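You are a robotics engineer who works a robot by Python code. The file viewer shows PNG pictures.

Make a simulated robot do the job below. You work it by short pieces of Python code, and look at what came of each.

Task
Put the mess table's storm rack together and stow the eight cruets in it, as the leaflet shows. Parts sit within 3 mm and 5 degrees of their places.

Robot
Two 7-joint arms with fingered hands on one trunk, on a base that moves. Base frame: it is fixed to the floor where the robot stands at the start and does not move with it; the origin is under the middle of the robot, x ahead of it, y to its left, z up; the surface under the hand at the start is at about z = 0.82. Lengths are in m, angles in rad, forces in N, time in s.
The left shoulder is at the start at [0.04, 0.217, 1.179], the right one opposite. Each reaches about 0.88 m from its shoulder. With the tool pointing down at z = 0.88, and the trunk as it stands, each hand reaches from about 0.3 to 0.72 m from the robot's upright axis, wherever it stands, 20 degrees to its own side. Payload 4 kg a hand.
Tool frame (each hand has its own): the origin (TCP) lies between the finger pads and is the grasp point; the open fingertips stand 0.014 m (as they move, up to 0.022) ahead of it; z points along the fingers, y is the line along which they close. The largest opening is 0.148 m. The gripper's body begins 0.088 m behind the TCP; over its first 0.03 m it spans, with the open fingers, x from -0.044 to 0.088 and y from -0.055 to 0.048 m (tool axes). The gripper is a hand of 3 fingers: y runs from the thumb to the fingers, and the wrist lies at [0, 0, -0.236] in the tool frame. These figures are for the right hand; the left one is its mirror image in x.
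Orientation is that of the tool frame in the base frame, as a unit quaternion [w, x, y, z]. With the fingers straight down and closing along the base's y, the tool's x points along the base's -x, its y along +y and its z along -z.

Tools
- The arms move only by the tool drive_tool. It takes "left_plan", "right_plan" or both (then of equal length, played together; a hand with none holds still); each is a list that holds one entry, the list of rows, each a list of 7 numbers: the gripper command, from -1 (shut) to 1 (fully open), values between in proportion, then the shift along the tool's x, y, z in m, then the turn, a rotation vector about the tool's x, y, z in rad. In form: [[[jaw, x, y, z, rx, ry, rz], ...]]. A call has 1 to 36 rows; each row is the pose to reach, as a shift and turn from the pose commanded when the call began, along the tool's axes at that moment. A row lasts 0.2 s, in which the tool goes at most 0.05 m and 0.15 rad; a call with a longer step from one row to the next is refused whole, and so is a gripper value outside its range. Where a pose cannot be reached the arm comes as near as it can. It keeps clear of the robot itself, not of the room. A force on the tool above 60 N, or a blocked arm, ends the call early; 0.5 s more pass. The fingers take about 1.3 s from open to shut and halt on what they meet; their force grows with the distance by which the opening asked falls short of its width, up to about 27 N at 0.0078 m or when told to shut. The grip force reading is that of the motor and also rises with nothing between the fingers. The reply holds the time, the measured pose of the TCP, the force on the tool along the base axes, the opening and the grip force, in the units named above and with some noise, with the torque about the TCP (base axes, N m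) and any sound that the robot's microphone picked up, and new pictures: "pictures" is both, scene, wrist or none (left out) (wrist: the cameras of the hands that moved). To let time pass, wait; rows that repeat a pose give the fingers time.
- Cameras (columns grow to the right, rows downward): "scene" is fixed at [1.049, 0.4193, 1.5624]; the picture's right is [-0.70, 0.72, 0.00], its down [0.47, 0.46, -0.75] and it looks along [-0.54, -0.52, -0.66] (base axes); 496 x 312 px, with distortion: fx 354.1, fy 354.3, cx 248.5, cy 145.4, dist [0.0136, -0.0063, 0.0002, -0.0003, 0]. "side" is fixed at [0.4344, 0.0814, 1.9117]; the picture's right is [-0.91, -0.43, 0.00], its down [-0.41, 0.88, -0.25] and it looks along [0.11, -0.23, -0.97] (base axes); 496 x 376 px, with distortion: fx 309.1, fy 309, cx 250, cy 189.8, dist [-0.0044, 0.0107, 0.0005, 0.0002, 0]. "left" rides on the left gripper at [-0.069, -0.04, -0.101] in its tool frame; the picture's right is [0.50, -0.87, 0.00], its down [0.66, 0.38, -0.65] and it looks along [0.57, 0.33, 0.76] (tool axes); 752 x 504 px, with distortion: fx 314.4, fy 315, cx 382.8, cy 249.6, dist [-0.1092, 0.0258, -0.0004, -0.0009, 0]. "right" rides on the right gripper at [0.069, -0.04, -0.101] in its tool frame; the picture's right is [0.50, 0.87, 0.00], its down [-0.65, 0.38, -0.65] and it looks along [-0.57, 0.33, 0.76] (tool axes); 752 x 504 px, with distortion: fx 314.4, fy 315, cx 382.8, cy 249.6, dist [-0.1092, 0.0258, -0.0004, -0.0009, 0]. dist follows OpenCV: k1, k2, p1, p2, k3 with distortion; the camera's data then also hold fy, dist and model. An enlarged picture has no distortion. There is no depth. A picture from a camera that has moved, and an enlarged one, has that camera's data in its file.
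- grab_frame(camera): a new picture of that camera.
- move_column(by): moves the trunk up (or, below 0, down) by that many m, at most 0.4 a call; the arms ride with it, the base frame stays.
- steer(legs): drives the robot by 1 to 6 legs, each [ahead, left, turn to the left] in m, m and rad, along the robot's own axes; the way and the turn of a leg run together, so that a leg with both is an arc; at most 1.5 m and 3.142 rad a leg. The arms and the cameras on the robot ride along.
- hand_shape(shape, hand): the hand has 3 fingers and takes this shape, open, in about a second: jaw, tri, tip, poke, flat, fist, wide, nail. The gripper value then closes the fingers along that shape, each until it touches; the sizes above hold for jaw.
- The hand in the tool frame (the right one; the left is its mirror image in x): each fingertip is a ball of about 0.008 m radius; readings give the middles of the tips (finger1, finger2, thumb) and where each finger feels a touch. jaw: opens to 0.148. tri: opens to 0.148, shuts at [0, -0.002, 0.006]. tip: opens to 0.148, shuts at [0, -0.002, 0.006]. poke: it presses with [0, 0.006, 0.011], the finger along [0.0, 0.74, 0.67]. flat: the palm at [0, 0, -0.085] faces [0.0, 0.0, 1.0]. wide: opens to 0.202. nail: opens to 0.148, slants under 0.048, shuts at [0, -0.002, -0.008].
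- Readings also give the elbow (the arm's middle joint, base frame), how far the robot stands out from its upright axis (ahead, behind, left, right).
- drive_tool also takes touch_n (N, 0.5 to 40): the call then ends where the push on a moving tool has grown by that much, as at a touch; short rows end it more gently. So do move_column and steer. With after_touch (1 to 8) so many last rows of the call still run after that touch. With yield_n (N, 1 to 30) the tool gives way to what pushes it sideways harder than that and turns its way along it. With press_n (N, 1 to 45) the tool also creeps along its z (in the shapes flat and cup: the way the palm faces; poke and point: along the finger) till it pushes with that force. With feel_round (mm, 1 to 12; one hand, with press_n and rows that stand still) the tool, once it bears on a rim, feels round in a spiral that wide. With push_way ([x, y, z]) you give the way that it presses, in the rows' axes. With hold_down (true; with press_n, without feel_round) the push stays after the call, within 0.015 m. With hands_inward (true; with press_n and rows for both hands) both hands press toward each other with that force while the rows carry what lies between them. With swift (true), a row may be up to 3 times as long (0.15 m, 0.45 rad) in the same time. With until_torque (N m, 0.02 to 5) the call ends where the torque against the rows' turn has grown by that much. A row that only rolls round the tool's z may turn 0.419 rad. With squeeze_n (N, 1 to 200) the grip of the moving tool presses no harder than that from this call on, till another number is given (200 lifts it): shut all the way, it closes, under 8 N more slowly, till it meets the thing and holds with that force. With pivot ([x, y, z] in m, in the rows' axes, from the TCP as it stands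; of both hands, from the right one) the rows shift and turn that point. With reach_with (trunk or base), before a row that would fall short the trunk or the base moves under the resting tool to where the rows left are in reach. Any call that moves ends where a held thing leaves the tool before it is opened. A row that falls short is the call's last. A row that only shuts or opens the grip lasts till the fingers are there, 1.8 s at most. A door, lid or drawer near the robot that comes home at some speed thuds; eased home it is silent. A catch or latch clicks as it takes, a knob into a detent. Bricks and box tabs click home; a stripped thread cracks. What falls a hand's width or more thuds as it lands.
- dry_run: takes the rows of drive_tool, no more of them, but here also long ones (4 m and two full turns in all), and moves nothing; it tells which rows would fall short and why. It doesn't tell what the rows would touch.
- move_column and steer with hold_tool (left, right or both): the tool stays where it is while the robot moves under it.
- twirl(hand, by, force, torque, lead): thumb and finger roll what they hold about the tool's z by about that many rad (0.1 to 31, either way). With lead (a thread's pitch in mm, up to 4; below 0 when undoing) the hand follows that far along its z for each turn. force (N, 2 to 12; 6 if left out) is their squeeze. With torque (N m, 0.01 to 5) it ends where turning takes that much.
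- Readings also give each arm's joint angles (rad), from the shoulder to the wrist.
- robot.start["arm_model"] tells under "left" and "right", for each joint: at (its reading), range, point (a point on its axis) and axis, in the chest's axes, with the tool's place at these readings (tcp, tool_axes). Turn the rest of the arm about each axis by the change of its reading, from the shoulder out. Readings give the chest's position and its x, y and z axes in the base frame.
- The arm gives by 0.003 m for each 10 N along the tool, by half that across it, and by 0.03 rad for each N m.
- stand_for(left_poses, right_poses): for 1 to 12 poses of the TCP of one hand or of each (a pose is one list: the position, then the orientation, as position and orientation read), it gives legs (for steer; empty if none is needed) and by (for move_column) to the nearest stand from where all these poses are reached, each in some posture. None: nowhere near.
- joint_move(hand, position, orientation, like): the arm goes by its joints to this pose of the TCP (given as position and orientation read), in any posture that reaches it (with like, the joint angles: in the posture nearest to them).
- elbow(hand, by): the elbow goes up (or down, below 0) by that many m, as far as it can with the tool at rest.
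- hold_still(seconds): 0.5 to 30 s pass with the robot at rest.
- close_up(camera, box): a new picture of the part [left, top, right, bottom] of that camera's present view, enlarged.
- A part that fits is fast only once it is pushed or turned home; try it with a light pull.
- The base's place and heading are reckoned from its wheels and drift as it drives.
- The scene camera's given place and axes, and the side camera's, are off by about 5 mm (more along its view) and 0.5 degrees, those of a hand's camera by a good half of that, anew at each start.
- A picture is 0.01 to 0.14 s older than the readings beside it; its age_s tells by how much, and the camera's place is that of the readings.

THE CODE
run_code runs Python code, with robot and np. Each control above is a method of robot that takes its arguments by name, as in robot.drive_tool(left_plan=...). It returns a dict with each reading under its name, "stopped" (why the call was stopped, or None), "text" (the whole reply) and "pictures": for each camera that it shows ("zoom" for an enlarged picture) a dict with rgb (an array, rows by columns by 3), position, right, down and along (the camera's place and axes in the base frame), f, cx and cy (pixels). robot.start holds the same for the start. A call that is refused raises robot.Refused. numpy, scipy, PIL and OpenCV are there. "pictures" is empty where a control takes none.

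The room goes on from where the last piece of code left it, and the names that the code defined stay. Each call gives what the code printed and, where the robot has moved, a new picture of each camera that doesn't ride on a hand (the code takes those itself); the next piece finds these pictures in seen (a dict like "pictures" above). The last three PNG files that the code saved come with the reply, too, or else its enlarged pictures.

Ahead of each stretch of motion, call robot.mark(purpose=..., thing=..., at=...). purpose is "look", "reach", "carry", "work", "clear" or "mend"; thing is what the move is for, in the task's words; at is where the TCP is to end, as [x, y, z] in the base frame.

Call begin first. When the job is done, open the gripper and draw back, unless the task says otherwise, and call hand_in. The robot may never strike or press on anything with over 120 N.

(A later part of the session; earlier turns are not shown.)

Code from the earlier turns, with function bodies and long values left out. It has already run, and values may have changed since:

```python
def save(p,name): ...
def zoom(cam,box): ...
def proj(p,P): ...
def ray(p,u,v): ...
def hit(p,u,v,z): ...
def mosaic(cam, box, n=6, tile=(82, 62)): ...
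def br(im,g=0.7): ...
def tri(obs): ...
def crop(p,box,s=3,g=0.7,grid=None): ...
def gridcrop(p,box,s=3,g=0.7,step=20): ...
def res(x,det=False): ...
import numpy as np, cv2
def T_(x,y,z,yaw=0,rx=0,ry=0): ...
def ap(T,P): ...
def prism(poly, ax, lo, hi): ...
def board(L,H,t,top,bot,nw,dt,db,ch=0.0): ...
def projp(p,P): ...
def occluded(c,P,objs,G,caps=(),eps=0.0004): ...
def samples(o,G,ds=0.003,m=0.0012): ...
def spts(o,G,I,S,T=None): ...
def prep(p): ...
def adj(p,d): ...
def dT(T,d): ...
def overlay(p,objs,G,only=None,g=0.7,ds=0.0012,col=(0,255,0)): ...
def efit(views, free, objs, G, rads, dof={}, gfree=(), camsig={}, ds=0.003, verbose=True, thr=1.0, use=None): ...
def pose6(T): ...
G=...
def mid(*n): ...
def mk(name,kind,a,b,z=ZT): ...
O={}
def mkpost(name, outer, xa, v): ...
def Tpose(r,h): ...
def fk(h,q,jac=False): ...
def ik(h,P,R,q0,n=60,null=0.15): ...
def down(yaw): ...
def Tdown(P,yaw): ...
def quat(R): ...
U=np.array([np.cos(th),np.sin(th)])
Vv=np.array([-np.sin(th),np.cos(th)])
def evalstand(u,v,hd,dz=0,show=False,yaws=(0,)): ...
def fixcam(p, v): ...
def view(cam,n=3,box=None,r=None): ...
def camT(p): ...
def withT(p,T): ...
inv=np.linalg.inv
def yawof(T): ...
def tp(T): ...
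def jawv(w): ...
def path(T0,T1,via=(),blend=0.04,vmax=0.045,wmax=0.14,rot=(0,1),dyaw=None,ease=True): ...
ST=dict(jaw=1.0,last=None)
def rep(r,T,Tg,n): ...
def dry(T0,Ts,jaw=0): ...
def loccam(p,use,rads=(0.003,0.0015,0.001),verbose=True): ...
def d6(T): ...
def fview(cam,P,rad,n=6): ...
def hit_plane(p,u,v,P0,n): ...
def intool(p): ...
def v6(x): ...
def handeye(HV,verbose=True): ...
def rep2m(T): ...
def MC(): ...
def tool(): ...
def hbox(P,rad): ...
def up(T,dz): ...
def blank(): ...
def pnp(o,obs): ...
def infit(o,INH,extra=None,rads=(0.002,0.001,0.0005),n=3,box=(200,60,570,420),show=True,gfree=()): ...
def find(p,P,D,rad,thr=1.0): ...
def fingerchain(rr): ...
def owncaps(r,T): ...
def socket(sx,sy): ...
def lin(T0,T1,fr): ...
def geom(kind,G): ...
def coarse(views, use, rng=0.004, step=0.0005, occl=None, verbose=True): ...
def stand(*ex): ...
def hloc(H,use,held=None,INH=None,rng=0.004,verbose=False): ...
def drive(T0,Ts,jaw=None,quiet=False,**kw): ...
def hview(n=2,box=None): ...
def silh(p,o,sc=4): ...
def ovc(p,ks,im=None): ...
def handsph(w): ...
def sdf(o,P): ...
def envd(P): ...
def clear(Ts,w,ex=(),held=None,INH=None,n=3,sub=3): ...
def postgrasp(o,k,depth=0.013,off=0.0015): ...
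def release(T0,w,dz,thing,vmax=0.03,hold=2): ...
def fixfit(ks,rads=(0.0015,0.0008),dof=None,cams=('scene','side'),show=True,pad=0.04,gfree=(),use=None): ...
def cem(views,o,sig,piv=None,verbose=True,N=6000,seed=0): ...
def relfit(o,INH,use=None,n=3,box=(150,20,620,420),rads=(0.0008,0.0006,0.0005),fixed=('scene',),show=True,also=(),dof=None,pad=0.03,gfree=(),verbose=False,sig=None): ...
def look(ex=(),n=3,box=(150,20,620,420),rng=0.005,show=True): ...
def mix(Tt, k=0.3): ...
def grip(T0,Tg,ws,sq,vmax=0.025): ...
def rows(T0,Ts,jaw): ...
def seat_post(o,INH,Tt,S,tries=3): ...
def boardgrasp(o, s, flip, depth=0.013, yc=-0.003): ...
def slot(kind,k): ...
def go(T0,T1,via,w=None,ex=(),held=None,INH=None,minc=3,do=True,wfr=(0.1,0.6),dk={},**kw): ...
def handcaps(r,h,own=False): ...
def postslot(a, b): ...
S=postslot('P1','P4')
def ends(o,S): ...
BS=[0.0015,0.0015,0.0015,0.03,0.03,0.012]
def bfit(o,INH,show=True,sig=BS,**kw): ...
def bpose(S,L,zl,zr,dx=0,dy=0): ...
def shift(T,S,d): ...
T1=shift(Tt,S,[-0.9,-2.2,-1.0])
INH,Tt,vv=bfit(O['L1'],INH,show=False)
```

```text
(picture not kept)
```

```python
r=drive(Tt,[shift(Tt,S,[-0.1,-0.2,z]) for z in(-2,-5,-8,-10)],touch_n=3)
INH,Tt,vv=bfit(O['L1'],INH,show=False); E=ends(O['L1'],S)
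def slide_home(o,INH,Tt,S,L,tn=5,over=0.004):
    z=(inv(S)@o['T'])[2,3]; Tf=up(S,0.0)@inv(INH); Ta=up(S,z-0.010)@inv(INH)
    Ts=lin(Tt,Ta,[0.5,1])+[up(Tf,x) for x in np.arange(z-0.015,0.002,-0.005)]+[up(Tf,0.0),up(Tf,-over*0.5),up(Tf,-over)]
    r=drive(Tt,Ts,touch_n=tn)
    INH,Tt,vv=bfit(o,INH); E=ends(o,S); return INH,Tt,E
if E[:,2].max()<50: INH,Tt,E=slide_home(O['L1'],INH,Tt,S,G['Ll'])
else: blank()
```

```text
t=99.6 n=4 stop=None tool=[ 0.5254 -0.4329  0.9298 67.227   5.7435 -5.1915] err=[ 0.3 -0.2 -0.9] [ 0.01 -0.11  0.08] F=[0.2, -0.3, -0.3] M=[0.01, -0.02, 0.01] w=0.0132 gf=22.2
   ['right_touch: [-, -, [0.0002, -0.0083, 0.0043]]', "right joints allow a turn about the tool's z of: [3.142, -2.618]"]
   q [1.482, 1.522, -1.548, 1.417, -1.977, 1.709, -0.243] tips [[0.0049, 0.0047, 0.0034], [-0.0058, 0.0053, 0.0023], [0.0003, -0.0127, 0.005]]
coarse [ 0.   0.5 -2. ] score 3.70 next 3.48 n 510
cem L1 [-0.1  0.2 -0.5] [ 0.  0. -0.] score 2.79 (start 2.78)
tool [ 0.5253 -0.4327  0.9324 67.1629  5.7353 -5.0838] vs cmd [0.24 0.1  1.71] [0.   0.01 0.01]
L1 [   0.5436   -0.4009    0.8918 -112.929     0.3489   -1.652 ] slip [-0.1  -0.03 -0.1   0.03 -0.02  0.01] sd [0.08 0.16 0.19 1.52 1.49 0.5 ]
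ends(-x,+x) mm [[0.0, 0.58, 40.81], [-0.1, 0.26, 48.14]] roll,pitch,yaw [ 0.35 -1.65 -0.07]
t=102.4 n=11 stop=stopped in row 11 (right hand): the force on the tool changed by as much as was asked; the commanded pose now lies on the row's line, as far along as the tool got tool=[ 0.5238 -0.4344  0.8868 67.2651  7.3133 -5.5783] err=[-1.  -0.6  3.9] [-0.09 -0.19  0.1 ] F=[-0.3, 0.5, 0.5] M=[0.04, 0.01, 0.04] w=0.0132 gf=21.6
   ['right_touch: [-, -, [-0.0001, -0.0083, 0.0035]]', "right joints allow a turn about the tool's z of: [3.142, -2.618]", "stopped in row 11 (right hand): the force on the tool changed by as much as was asked; the commanded pose now lies on the row's line, as far along as the tool got"]
   q [1.372, 1.506, -1.583, 1.374, -1.84, 1.524, -0.223] tips [[0.004, 0.0048, 0.0035], [-0.0058, 0.0053, 0.0023], [0.0003, -0.0127, 0.005]]
coarse [-1.5 -1.5 -1. ] score 3.37 next 3.00 n 369
cem L1 [-0.1  0.3 -0.2] [ 0.1  0.2 -0. ] score 2.70 (start 2.61)
tool [ 0.5247 -0.4328  0.8874 67.1552  7.4298 -5.6531] vs cmd [0.99 1.6  0.59] [ 0.13 -0.06 -0.1 ]
L1 [   0.5432   -0.3995    0.8478 -112.9223    0.0705    0.1772] slip [-0.17 -0.23 -0.07 -0.14  0.05 -0.06] sd [0.09 0.18 0.18 1.78 1.64 0.59]
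ends(-x,+x) mm [[-1.14, -0.28, 0.88], [-1.14, -0.58, 0.1]] roll,pitch,yaw [ 0.07  0.18 -0.07]
at 102 s; pictures: scene, side, a.png, b.png, c.png
```

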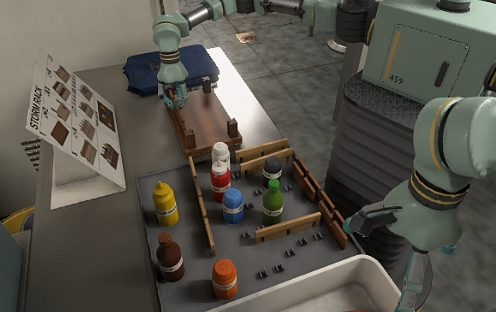

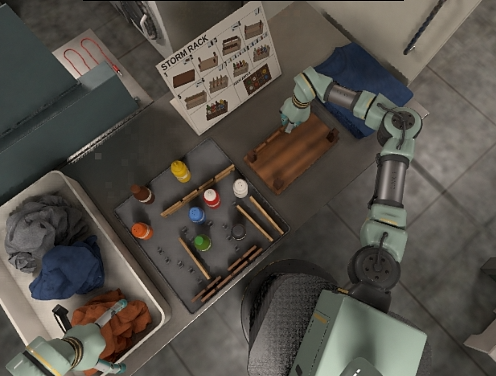

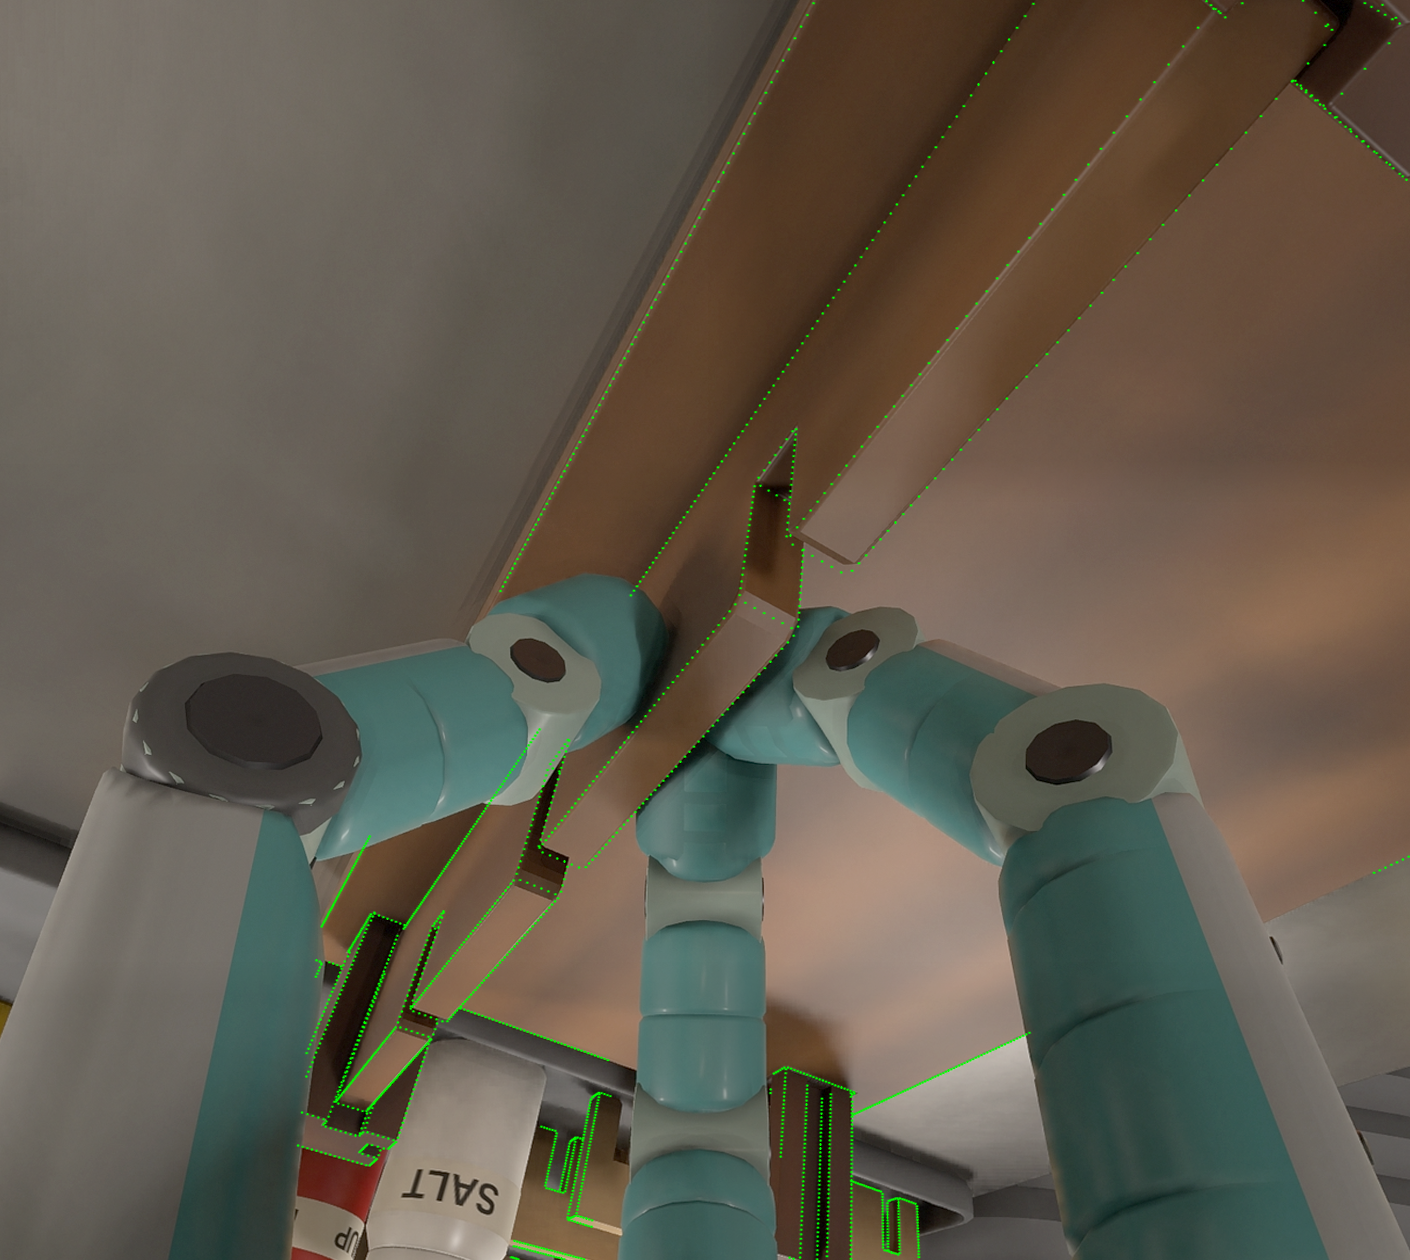

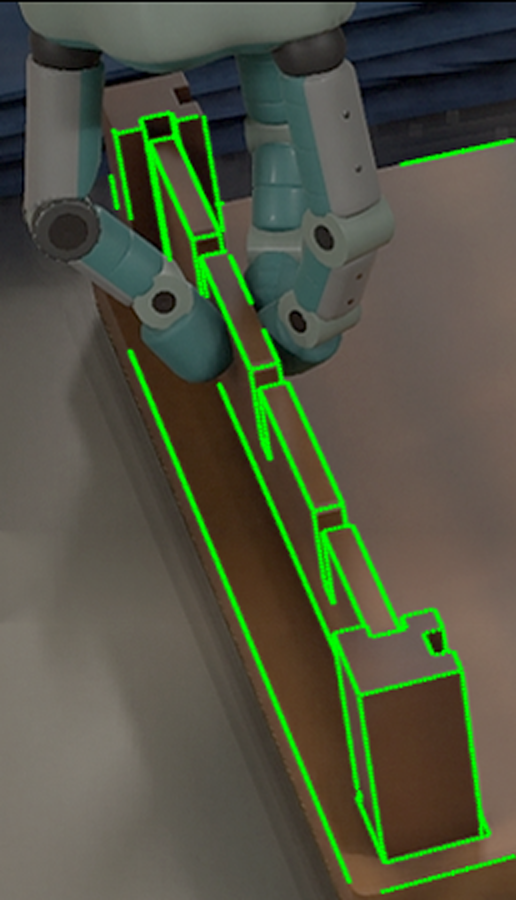

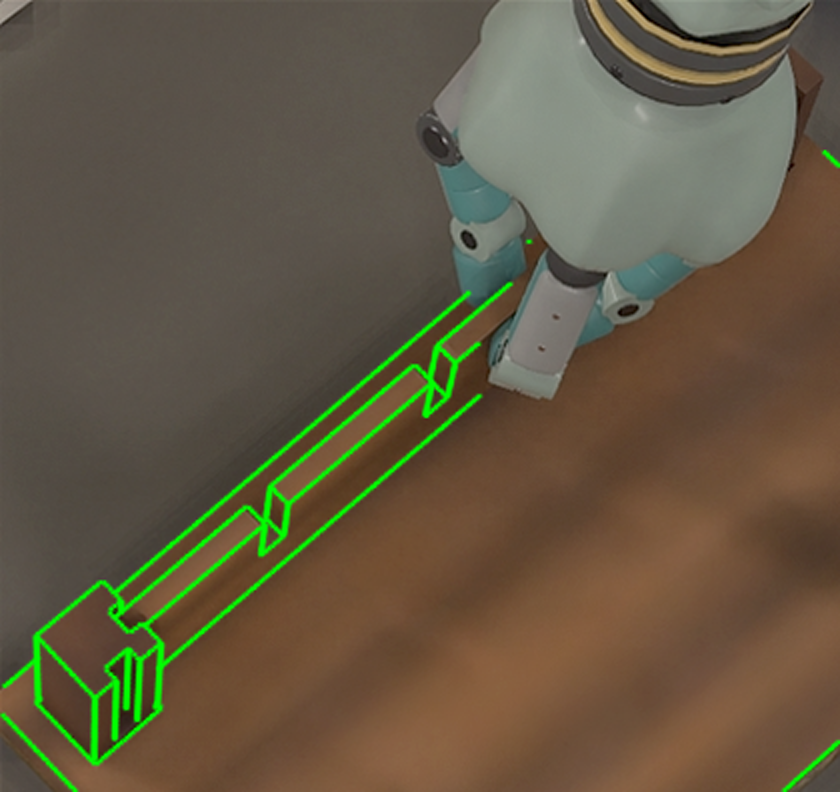

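```python
r=release(Tt,0.034,0.04,'long rail')
Tg=boardgrasp(O['L2'],-0.0178,True); T0=ST['cmd']; Tp=up(Tg,0.028)
robot.mark(purpose='reach',thing='long rail',at=Tg[:3,3].tolist())
r=go(T0,Tp,[[*T0[:2,3],0.975],[0.5,-0.1,0.985],[*Tg[:2,3],0.975]],w=0.030,rot=(0.03,0.5),blend=0.05)
Tt,h=look()
vv=fixfit(['L1','P1','P4'],dof=dict(L1=[0.002]*3+[0.01]*3,P1=[0.001]*3+[0.02]*3,P4=[0.001]*3+[0.02]*3)); ends(O['L1'],slot('long',1))
```

```text
18 rows; clearance [(9.4, 'L2', 'f2tip@18'), (12.5, 'E2', 'thtip@18'), (13.0, 'E1', 'thtip@18'), (16.7, 'L1', 'f1tip@0')] every row is in reach
t=109.6 n=18 stop=None tool=[ 0.4833  0.138   0.8928 65.8923  0.0525  0.2945] err=[-3.5 -0.6 -1.7] [0.05 0.29 0.35] F=[-0.2, -0.7, -0.8] M=[-0.02, 0.02, 0.02] w=0.0298 gf=0.0
   ["right joints allow a turn about the tool's z of: [1.745, -5.061]"]
   q [1.349, 0.375, -1.529, 2.22, -2.447, 2.046, 1.566] tips [[0.0203, 0.0121, 0.0058], [-0.0199, 0.011, 0.0065], [0.0001, -0.0236, 0.0054]]
coarse [2.5 1.  1.5] score 2.98 next 2.85 n 437
tool [ 0.4843  0.1372  0.8935 65.7783  0.0563  0.1616] vs cmd [-2.5 -1.4 -1.1]
L1/scene n414 0.09 | L1/side n432 0.11 | P1/scene n120 0.06 | P1/side n24 0.09 | P4/scene n144 0.11 | P4/side n198 0.07
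ends(-x,+x) mm [[-1.0, 0.42, 0.28], [-1.0, -0.46, 0.87]] roll,pitch,yaw [-0.08 -0.13 -0.2 ]
at 110 s; pictures: scene, side, a.png, b.png, c.png
```

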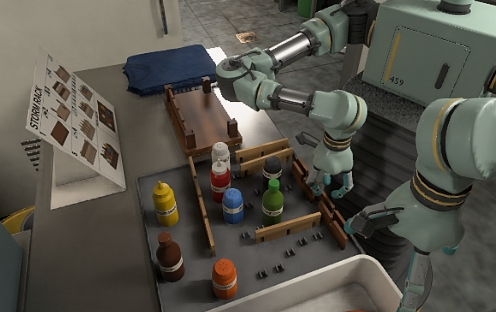

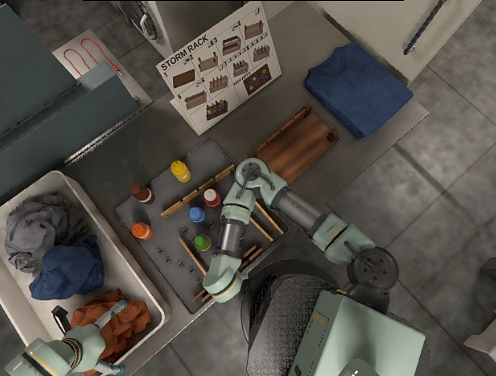

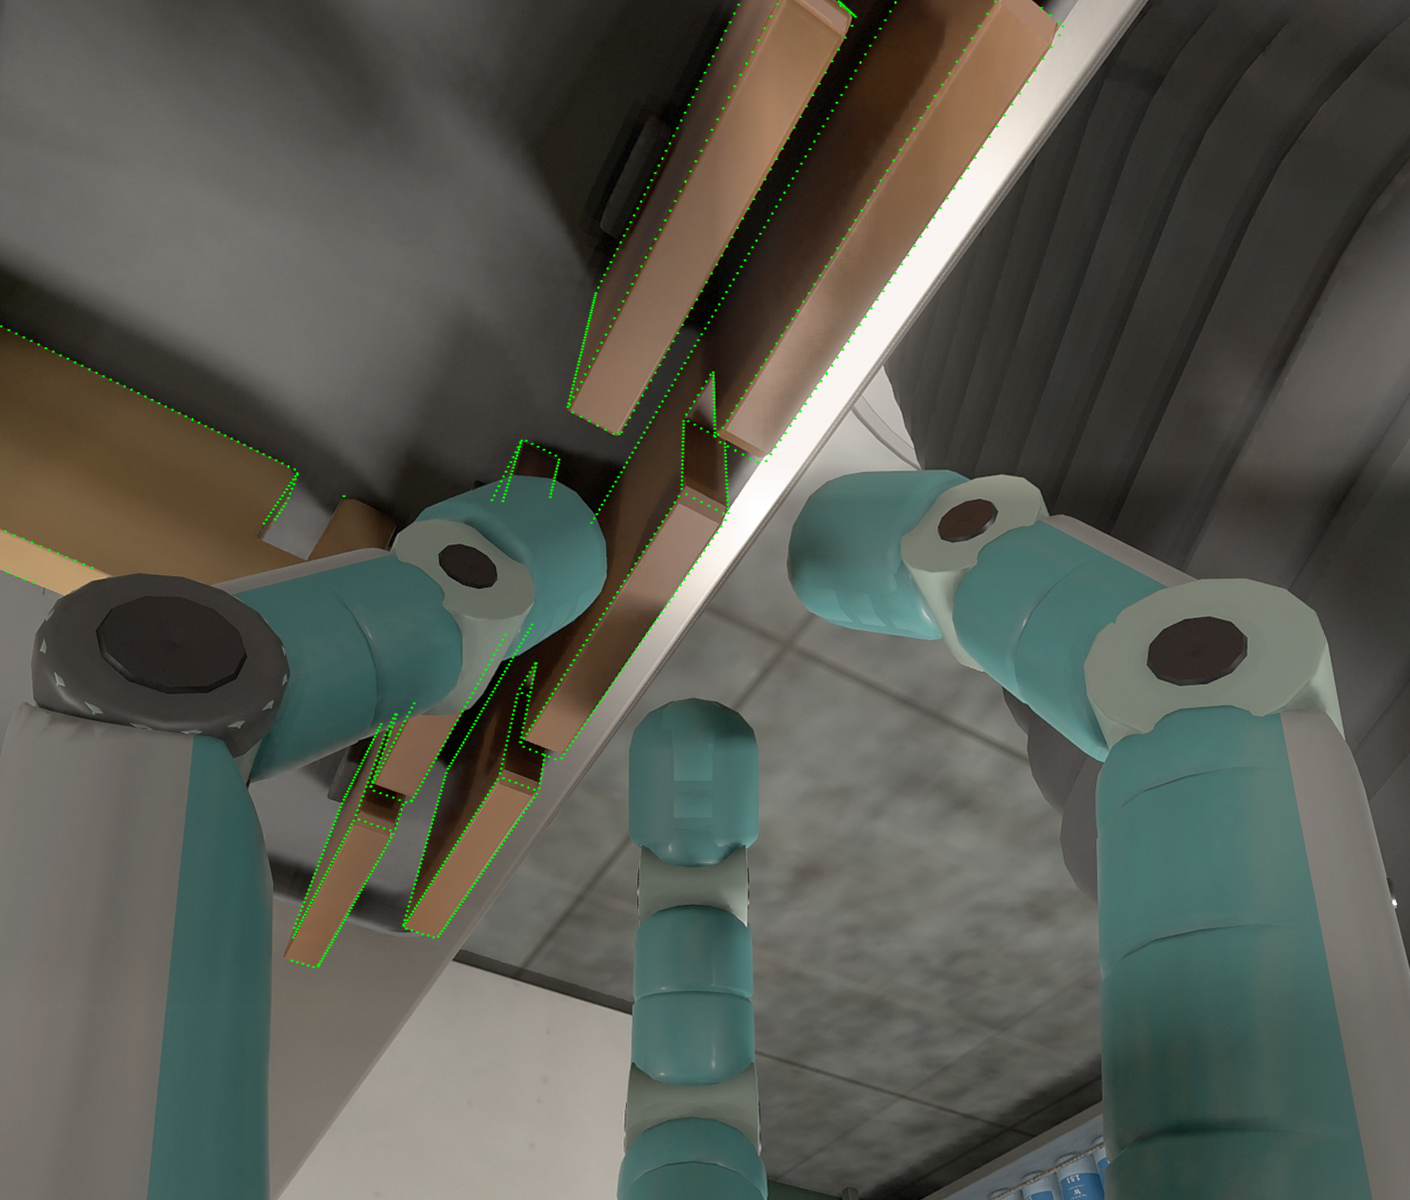

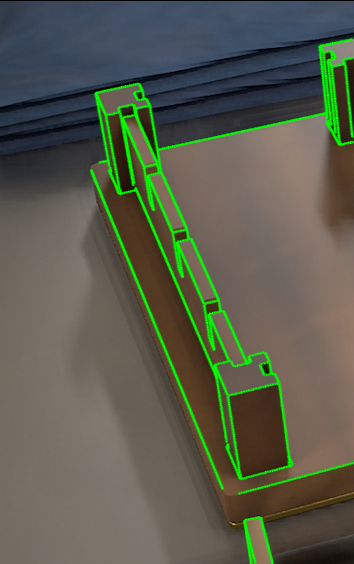

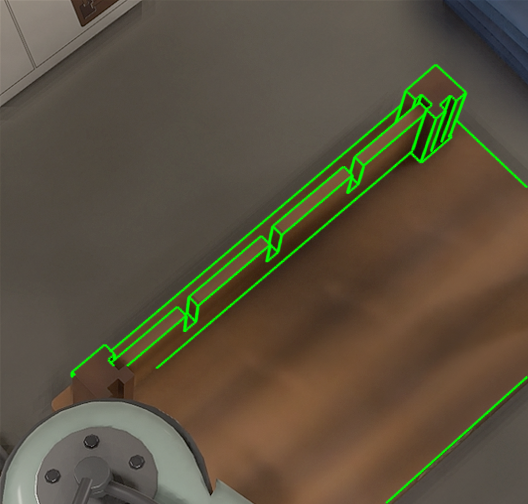

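```python
print(r['right_elbow'],r['chest position'])
def grip(T0,Tg,ws,sq,vmax=0.02,first=0.35):
    dz=T0[2,3]-Tg[2,3]; Ta=up(Tg,dz*(1-first*0.6)); Ts=[Ta]+[up(Tg,dz*f) for f in ((0.45,0.15,0.03) if dz<0.045 else (0.6,0.35,0.13,0.03))]; n=len(Ts)
    return drive(T0,Ts+[Tg]*len(ws),[ST['jaw']]*n+[jawv(w) for w in ws],squeeze_n=sq)
r=grip(mix(Tt,0.1),Tg,[0.021,0.014,0.004],22)
INH,Tt,vv=bfit(O['L2'],inv(Tg)@O['L2']['T'],sig=[0.002,0.002,0.002,0.03,0.03,0.015]); print(INH,r['right_elbow'])
```

```text
[0.5218, -0.1399, 1.1139] [0.1451, 0.1846, 1.1865]
t=112.6 n=7 stop=None tool=[ 0.4849  0.1404  0.8675 65.8291 -0.0163  0.2512] err=[-1.9  1.9  0.9] [-0.02  0.25  0.29] F=[0.1, 0.3, 0.0] M=[0.02, -0.01, -0.01] w=0.0147 gf=21.9
   ['right_mean force: [0.03, 0.05, -0.14]', 'right_touch: [-, [-0.0037, 0.0023, 0.0039], [-0.0008, -0.0087, 0.0043]]', "right joints allow a turn about the tool's z of: [1.745, -5.236]"]
   q [1.304, 0.375, -1.569, 2.194, -2.494, 2.007, 1.566] tips [[0.0063, 0.0049, 0.0021], [-0.0049, 0.0046, 0.003], [0.0001, -0.0129, 0.0035]]
coarse [ 1.5  0.5 -1.5] score 3.05 next 2.82 n 185
cem L2 [ 1.1 -0.1 -1.1] [1.2 1.7 0.8] score 2.77 (start 1.94)
tool [ 0.4853  0.1382  0.8682 65.7296  0.0233  0.1346] vs cmd [-1.53 -0.4   1.59] [0.02 0.13 0.19]
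L2 [   0.4807    0.1215    0.8268 -113.4378   -2.2605    0.357 ] slip [-0.78 -0.19 -1.13 -2.13  0.37  0.84] sd [0.1  0.13 0.19 1.92 2.05 0.73]
[[ 0.9999 -0.0148  0.0062  0.017 ]
 [-0.0145 -0.9992 -0.0372 -0.0028]
 [ 0.0068  0.0371 -0.9993  0.0414]
 [ 0.      0.      0.      1.    ]] [0.5215, -0.1402, 1.0949]
at 113 s; pictures: scene, side, a.png, b.png, c.png
```

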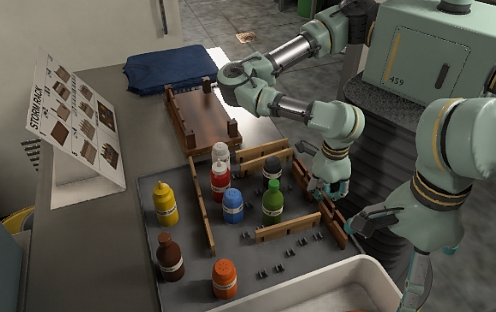

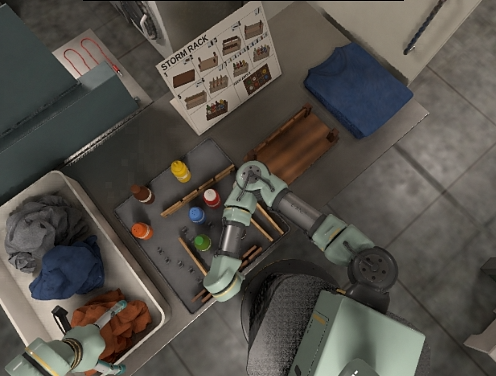

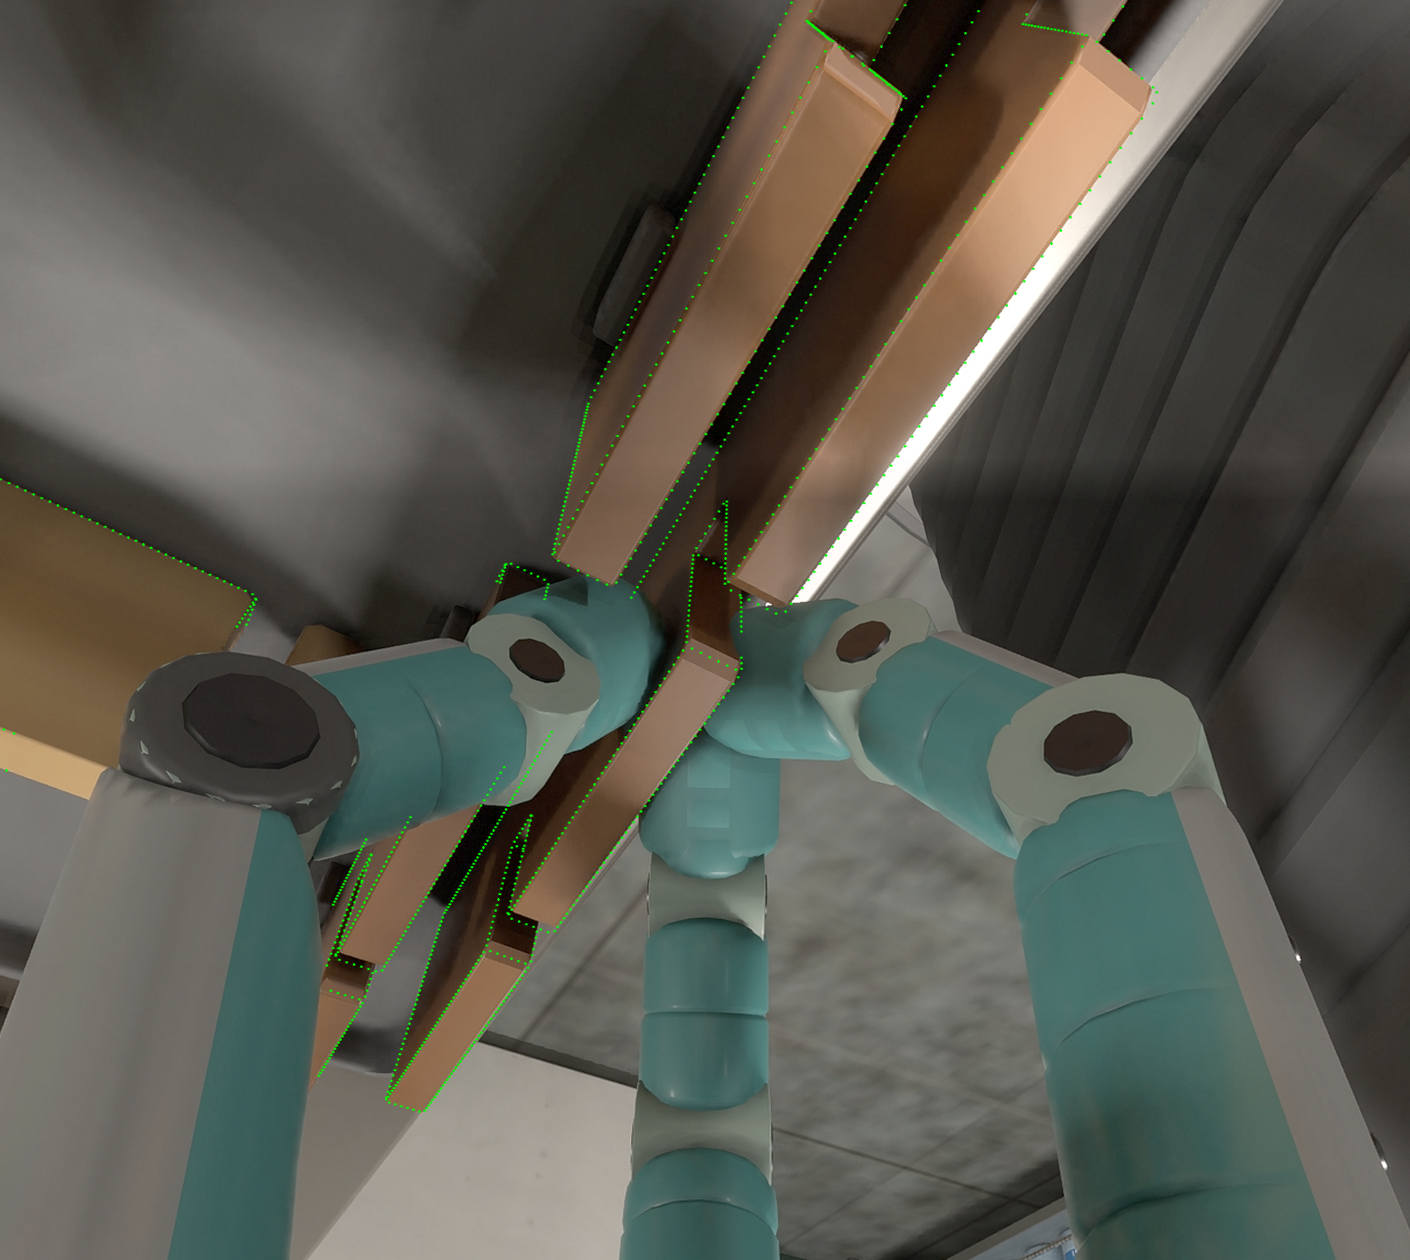

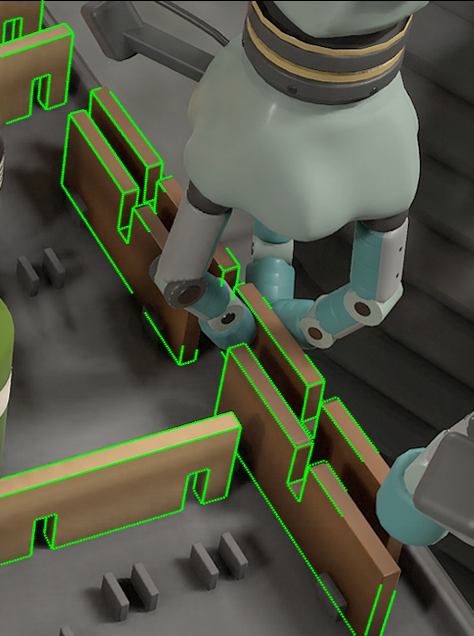

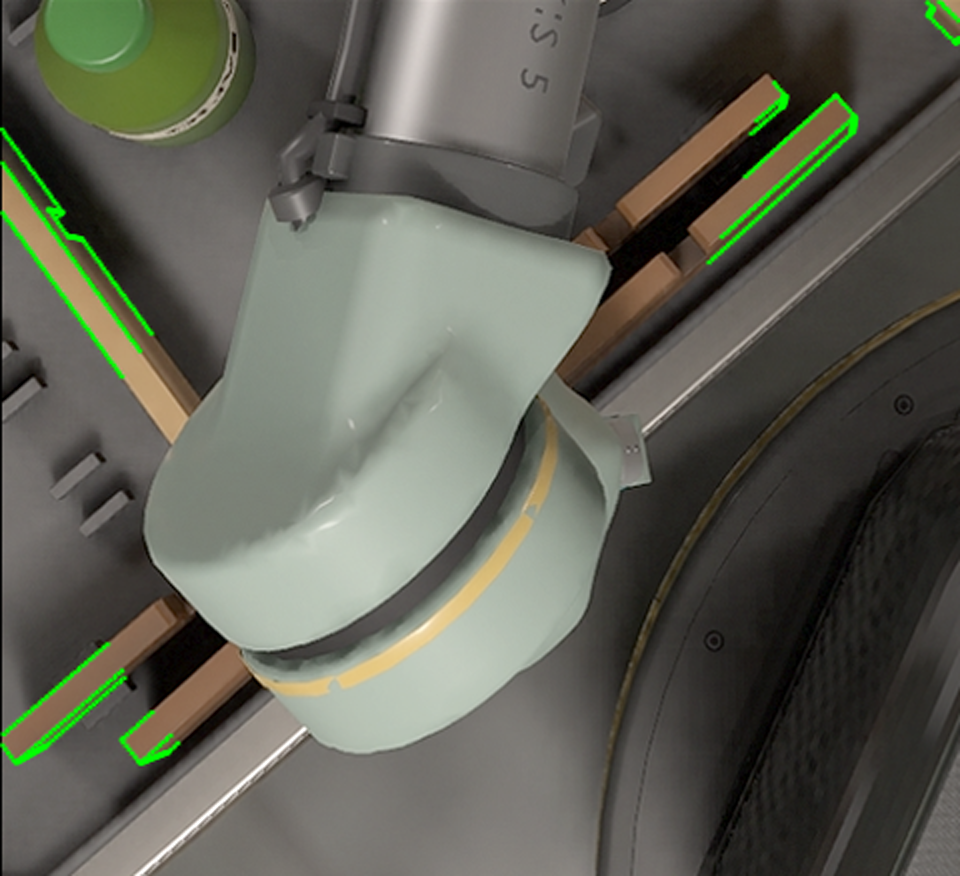

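```python
def uv(u,v,z): return np.r_[u*U+v*Vv,z]
S=postslot('P3','P2'); print(d6(inv(slot('long',-1))@S))
T1=up(S,0.054+0.012)@inv(INH); print(tp(T1))
robot.mark(purpose='carry',thing='long rail',at=(S@inv(INH))[:3,3].tolist())
r=go(Tt,T1,[[*Tt[:2,3],0.985],uv(0.475,0.2,0.99),uv(0.52,0.03,0.99),T1[:3,3]+[0,0,0.025]],held=O['L2'],INH=INH,vmax=0.035,rot=(0.2,0.7),minc=-2)
INH,Tt,vv=bfit(O['L2'],INH,sig=[0.002,0.002,0.002,0.03,0.03,0.015]); E=ends(O['L2'],S); print(r['right_elbow'])
```

```text
[0.1499 0.4798 0.     0.     0.     0.0276]
[ 0.4209 -0.3308  0.9545 66.3752 -1.183  -1.8109]
20 rows; clearance [(-1.2, 'table', 'held@0'), (5.0, 'E1', 'thtip@0'), (6.2, 'E2', 'thtip@0'), (11.8, 'P2', 'held@20')] every row is in reach
t=117.2 n=20 stop=None tool=[ 0.4191 -0.3308  0.9522 66.0493 -1.1594 -1.8404] err=[-1.8  0.  -2.3] [ 0.03 -0.04 -0.32] F=[0.8, 0.0, -0.7] M=[0.03, 0.0, 0.01] w=0.0139 gf=21.5
   ['right_touch: [-, -, [0.0002, -0.0083, 0.0033]]', "right joints allow a turn about the tool's z of: [2.793, -3.142]"]
   q [1.531, 1.763, -1.525, 2.128, -2.192, 1.878, 0.185] tips [[0.0063, 0.0049, 0.0021], [-0.0053, 0.006, 0.0035], [0.0001, -0.0129, 0.0035]]
coarse [-2.5  0.5  1. ] score 3.25 next 3.16 n 455
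cem L2 [-0.2  0.1 -0.2] [ 0.7 -0.5  0.3] score 2.62 (start 2.07)
tool [ 0.4217 -0.3315  0.9541 65.9749 -1.2043 -1.773 ] vs cmd [ 0.77 -0.75 -0.38] [-0.01  0.03 -0.4 ]
L2 [   0.419    -0.3484    0.9123 -112.9696    0.1982    1.0222] slip [-0.79  0.07 -0.69  0.22  1.04  0.22] sd [0.1  0.16 0.25 2.44 1.85 0.86]
ends(-x,+x) mm [[-0.34, 1.34, 67.21], [-0.38, 0.54, 62.67]] roll,pitch,yaw [ 0.2   1.02 -0.18]
[0.1409, -0.3983, 1.1875]
at 117 s; pictures: scene, side, a.png, b.png, c.png
```

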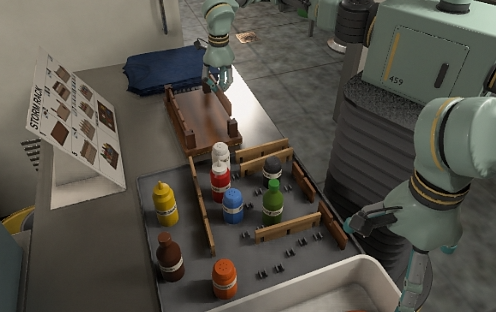

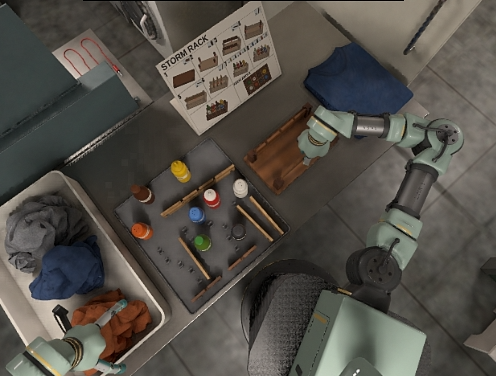

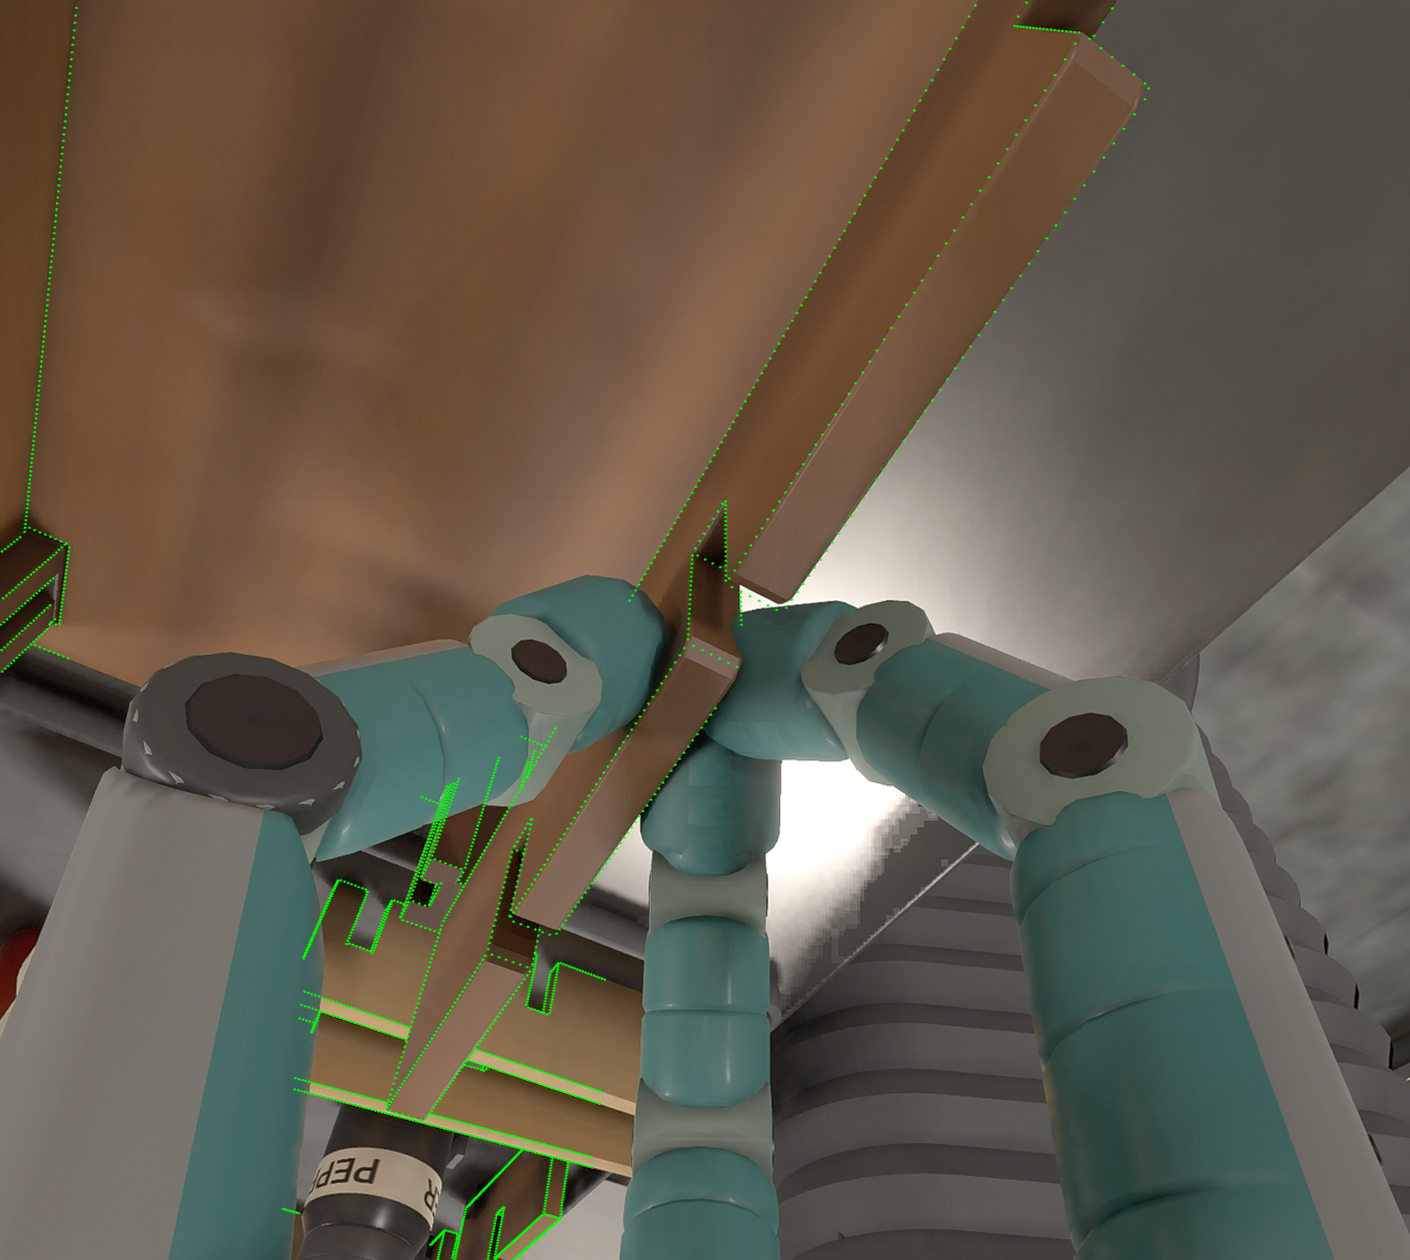

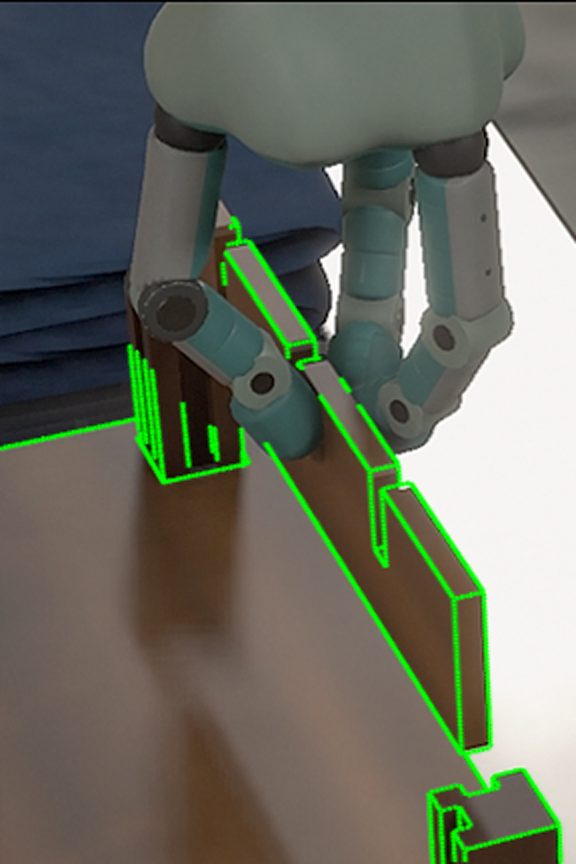

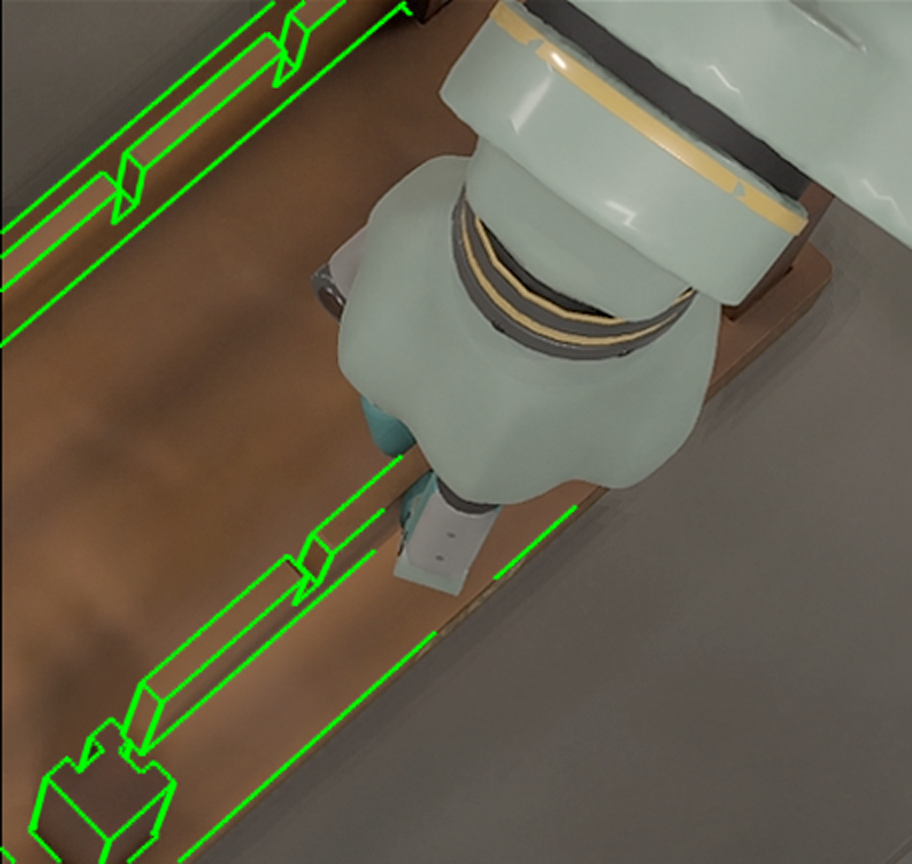

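```python
def lineup(o,INH,Tt,S,E,ztop,tol=(0.8,0.55,0.9),tries=3,gap=2.5,x0=0):
    for i in range(tries+1):
        lo=int(np.argmin(E[:,2])); ex=E[:,0].mean()-x0
        if abs(ex)<tol[0] and abs(E[lo,1])<tol[1] and abs(E[1-lo,1])<tol[2] and E[lo,2]<ztop+gap+2.5: return INH,Tt,E,True
        if i==tries: return INH,Tt,E,False
        a=d6(inv(S)@o['T'])[3:]; dz=min(0,ztop+gap-E[lo,2]) if E[lo,2]>ztop+1 else ztop+gap-E[lo,2]
        pitch=np.clip(a[1],-1.2,1.2); roll=0 if abs(a[0])>0.7 else a[0]; yaw=0 if abs(E[0,1]-E[1,1])>0.7 else a[2]
        L={'long':G['Ll'],'end':G['Le'],'spine':G['Ls'],'div':G['Ld']}[o['kind']]
        zc=(E[lo,2]+dz)/1000+abs(np.radians(pitch))*L/2
        Tb=S@T_(x0/1000,0,zc,np.radians(yaw),np.radians(roll),np.radians(pitch))
        drive(Tt,lin(Tt,Tb@inv(INH),[0.5,0.88,1]),quiet=True)
        INH,Tt,vv=bfit(o,INH,show=False); E=ends(o,S)
def enter(o,INH,Tt,S,E,ztop,depth=6,x0=0):
    dz=E[:,2].max()-(ztop-depth); lat=[-(E[:,0].mean()-x0)*0.5,-E[:,1].mean()*0.5]
    r=drive(Tt,[shift(Tt,S,[*lat,-z]) for z in np.r_[np.arange(2,dz-1.5,3.0),dz]],touch_n=3)
    INH,Tt,vv=bfit(o,INH,show=False); E=ends(o,S); return INH,Tt,E,E[:,2].max()<ztop-2
INH,Tt,E,ok=lineup(O['L2'],INH,Tt,S,E,54); print(ok)
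if ok: INH,Tt,E,ok=enter(O['L2'],INH,Tt,S,E,54)
if ok: INH,Tt,E=slide_home(O['L2'],INH,Tt,S,G['Ll'])
else: INH,Tt,vv=bfit(O['L2'],INH)
```

```text
coarse [ 2.  -0.5 -1. ] score 3.43 next 3.30 n 431
cem L2 [ 0.2 -0.   0.6] [ 0.1 -0.  -0. ] score 2.69 (start 2.67)
tool [ 0.4195 -0.3309  0.9479 66.3922 -1.0398 -1.7809] vs cmd [-1.11  0.62 -0.04] [0.15 0.   0.24]
L2 [   0.417    -0.3477    0.9063 -112.5695    0.1558    1.2216] slip [-0.01  0.08  0.26  0.02  0.06 -0.02] sd [0.1  0.17 0.24 2.38 1.81 0.84]
ends(-x,+x) mm [[-0.24, -1.65, 61.65], [-0.3, -0.67, 56.23]] roll,pitch,yaw [0.15 1.22 0.22]
coarse [ 1.5 -1.  -1. ] score 3.47 next 3.36 n 435
cem L2 [-0.   0.1 -0.1] [-0.  -0.1  0. ] score 2.70 (start 2.68)
tool [ 0.4198 -0.3301  0.9482 66.3952 -1.0366 -1.7789] vs cmd [-0.75  1.42  0.35] [ 0.02 -0.01  0.22]
L2 [   0.4173   -0.3469    0.9067 -112.5777    0.1456    1.2923] slip [-0.05  0.01  0.07 -0.01  0.07 -0.01] sd [0.1  0.17 0.24 2.43 1.83 0.85]
ends(-x,+x) mm [[-1.06, -1.64, 62.18], [-1.13, -0.7, 56.45]] roll,pitch,yaw [0.14 1.29 0.21]
coarse [-2.  1.  1.] score 3.37 next 3.25 n 434
cem L2 [-0.2  0.1 -0.7] [-0.4  0.   0.1] score 2.59 (start 2.50)
tool [ 0.4211 -0.3319  0.9479 65.9546 -1.4394 -2.059 ] vs cmd [ 0.59 -0.4  -0.05] [-0.3  -0.33 -0.24]
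L2 [   0.4187   -0.3489    0.9061 -113.0047    0.5619    0.9855] slip [ 0.   -0.09 -0.34 -0.   -0.06  0.02] sd [0.1  0.17 0.25 2.43 1.83 0.84]
ends(-x,+x) mm [[0.29, 1.32, 60.98], [0.25, 0.37, 56.6]] roll,pitch,yaw [ 0.56  0.98 -0.22]
False
coarse [-2.  1.  1.] score 3.37 next 3.25 n 434
cem L2 [-0.1  0.1  0.4] [-0.6  0.2  0.3] score 2.55 (start 2.51)
tool [ 0.4211 -0.3319  0.9479 65.9541 -1.442  -2.064 ] vs cmd [ 0.57 -0.4  -0.04] [-0.31 -0.33 -0.24]
L2 [   0.4186   -0.3489    0.9062 -113.0037    0.5679    0.9799] slip [ 0.    0.    0.01  0.   -0.01  0.  ] sd [0.1  0.17 0.25 2.43 1.83 0.84]
at 120 s; pictures: scene, side, a.png, b.png, c.png
```

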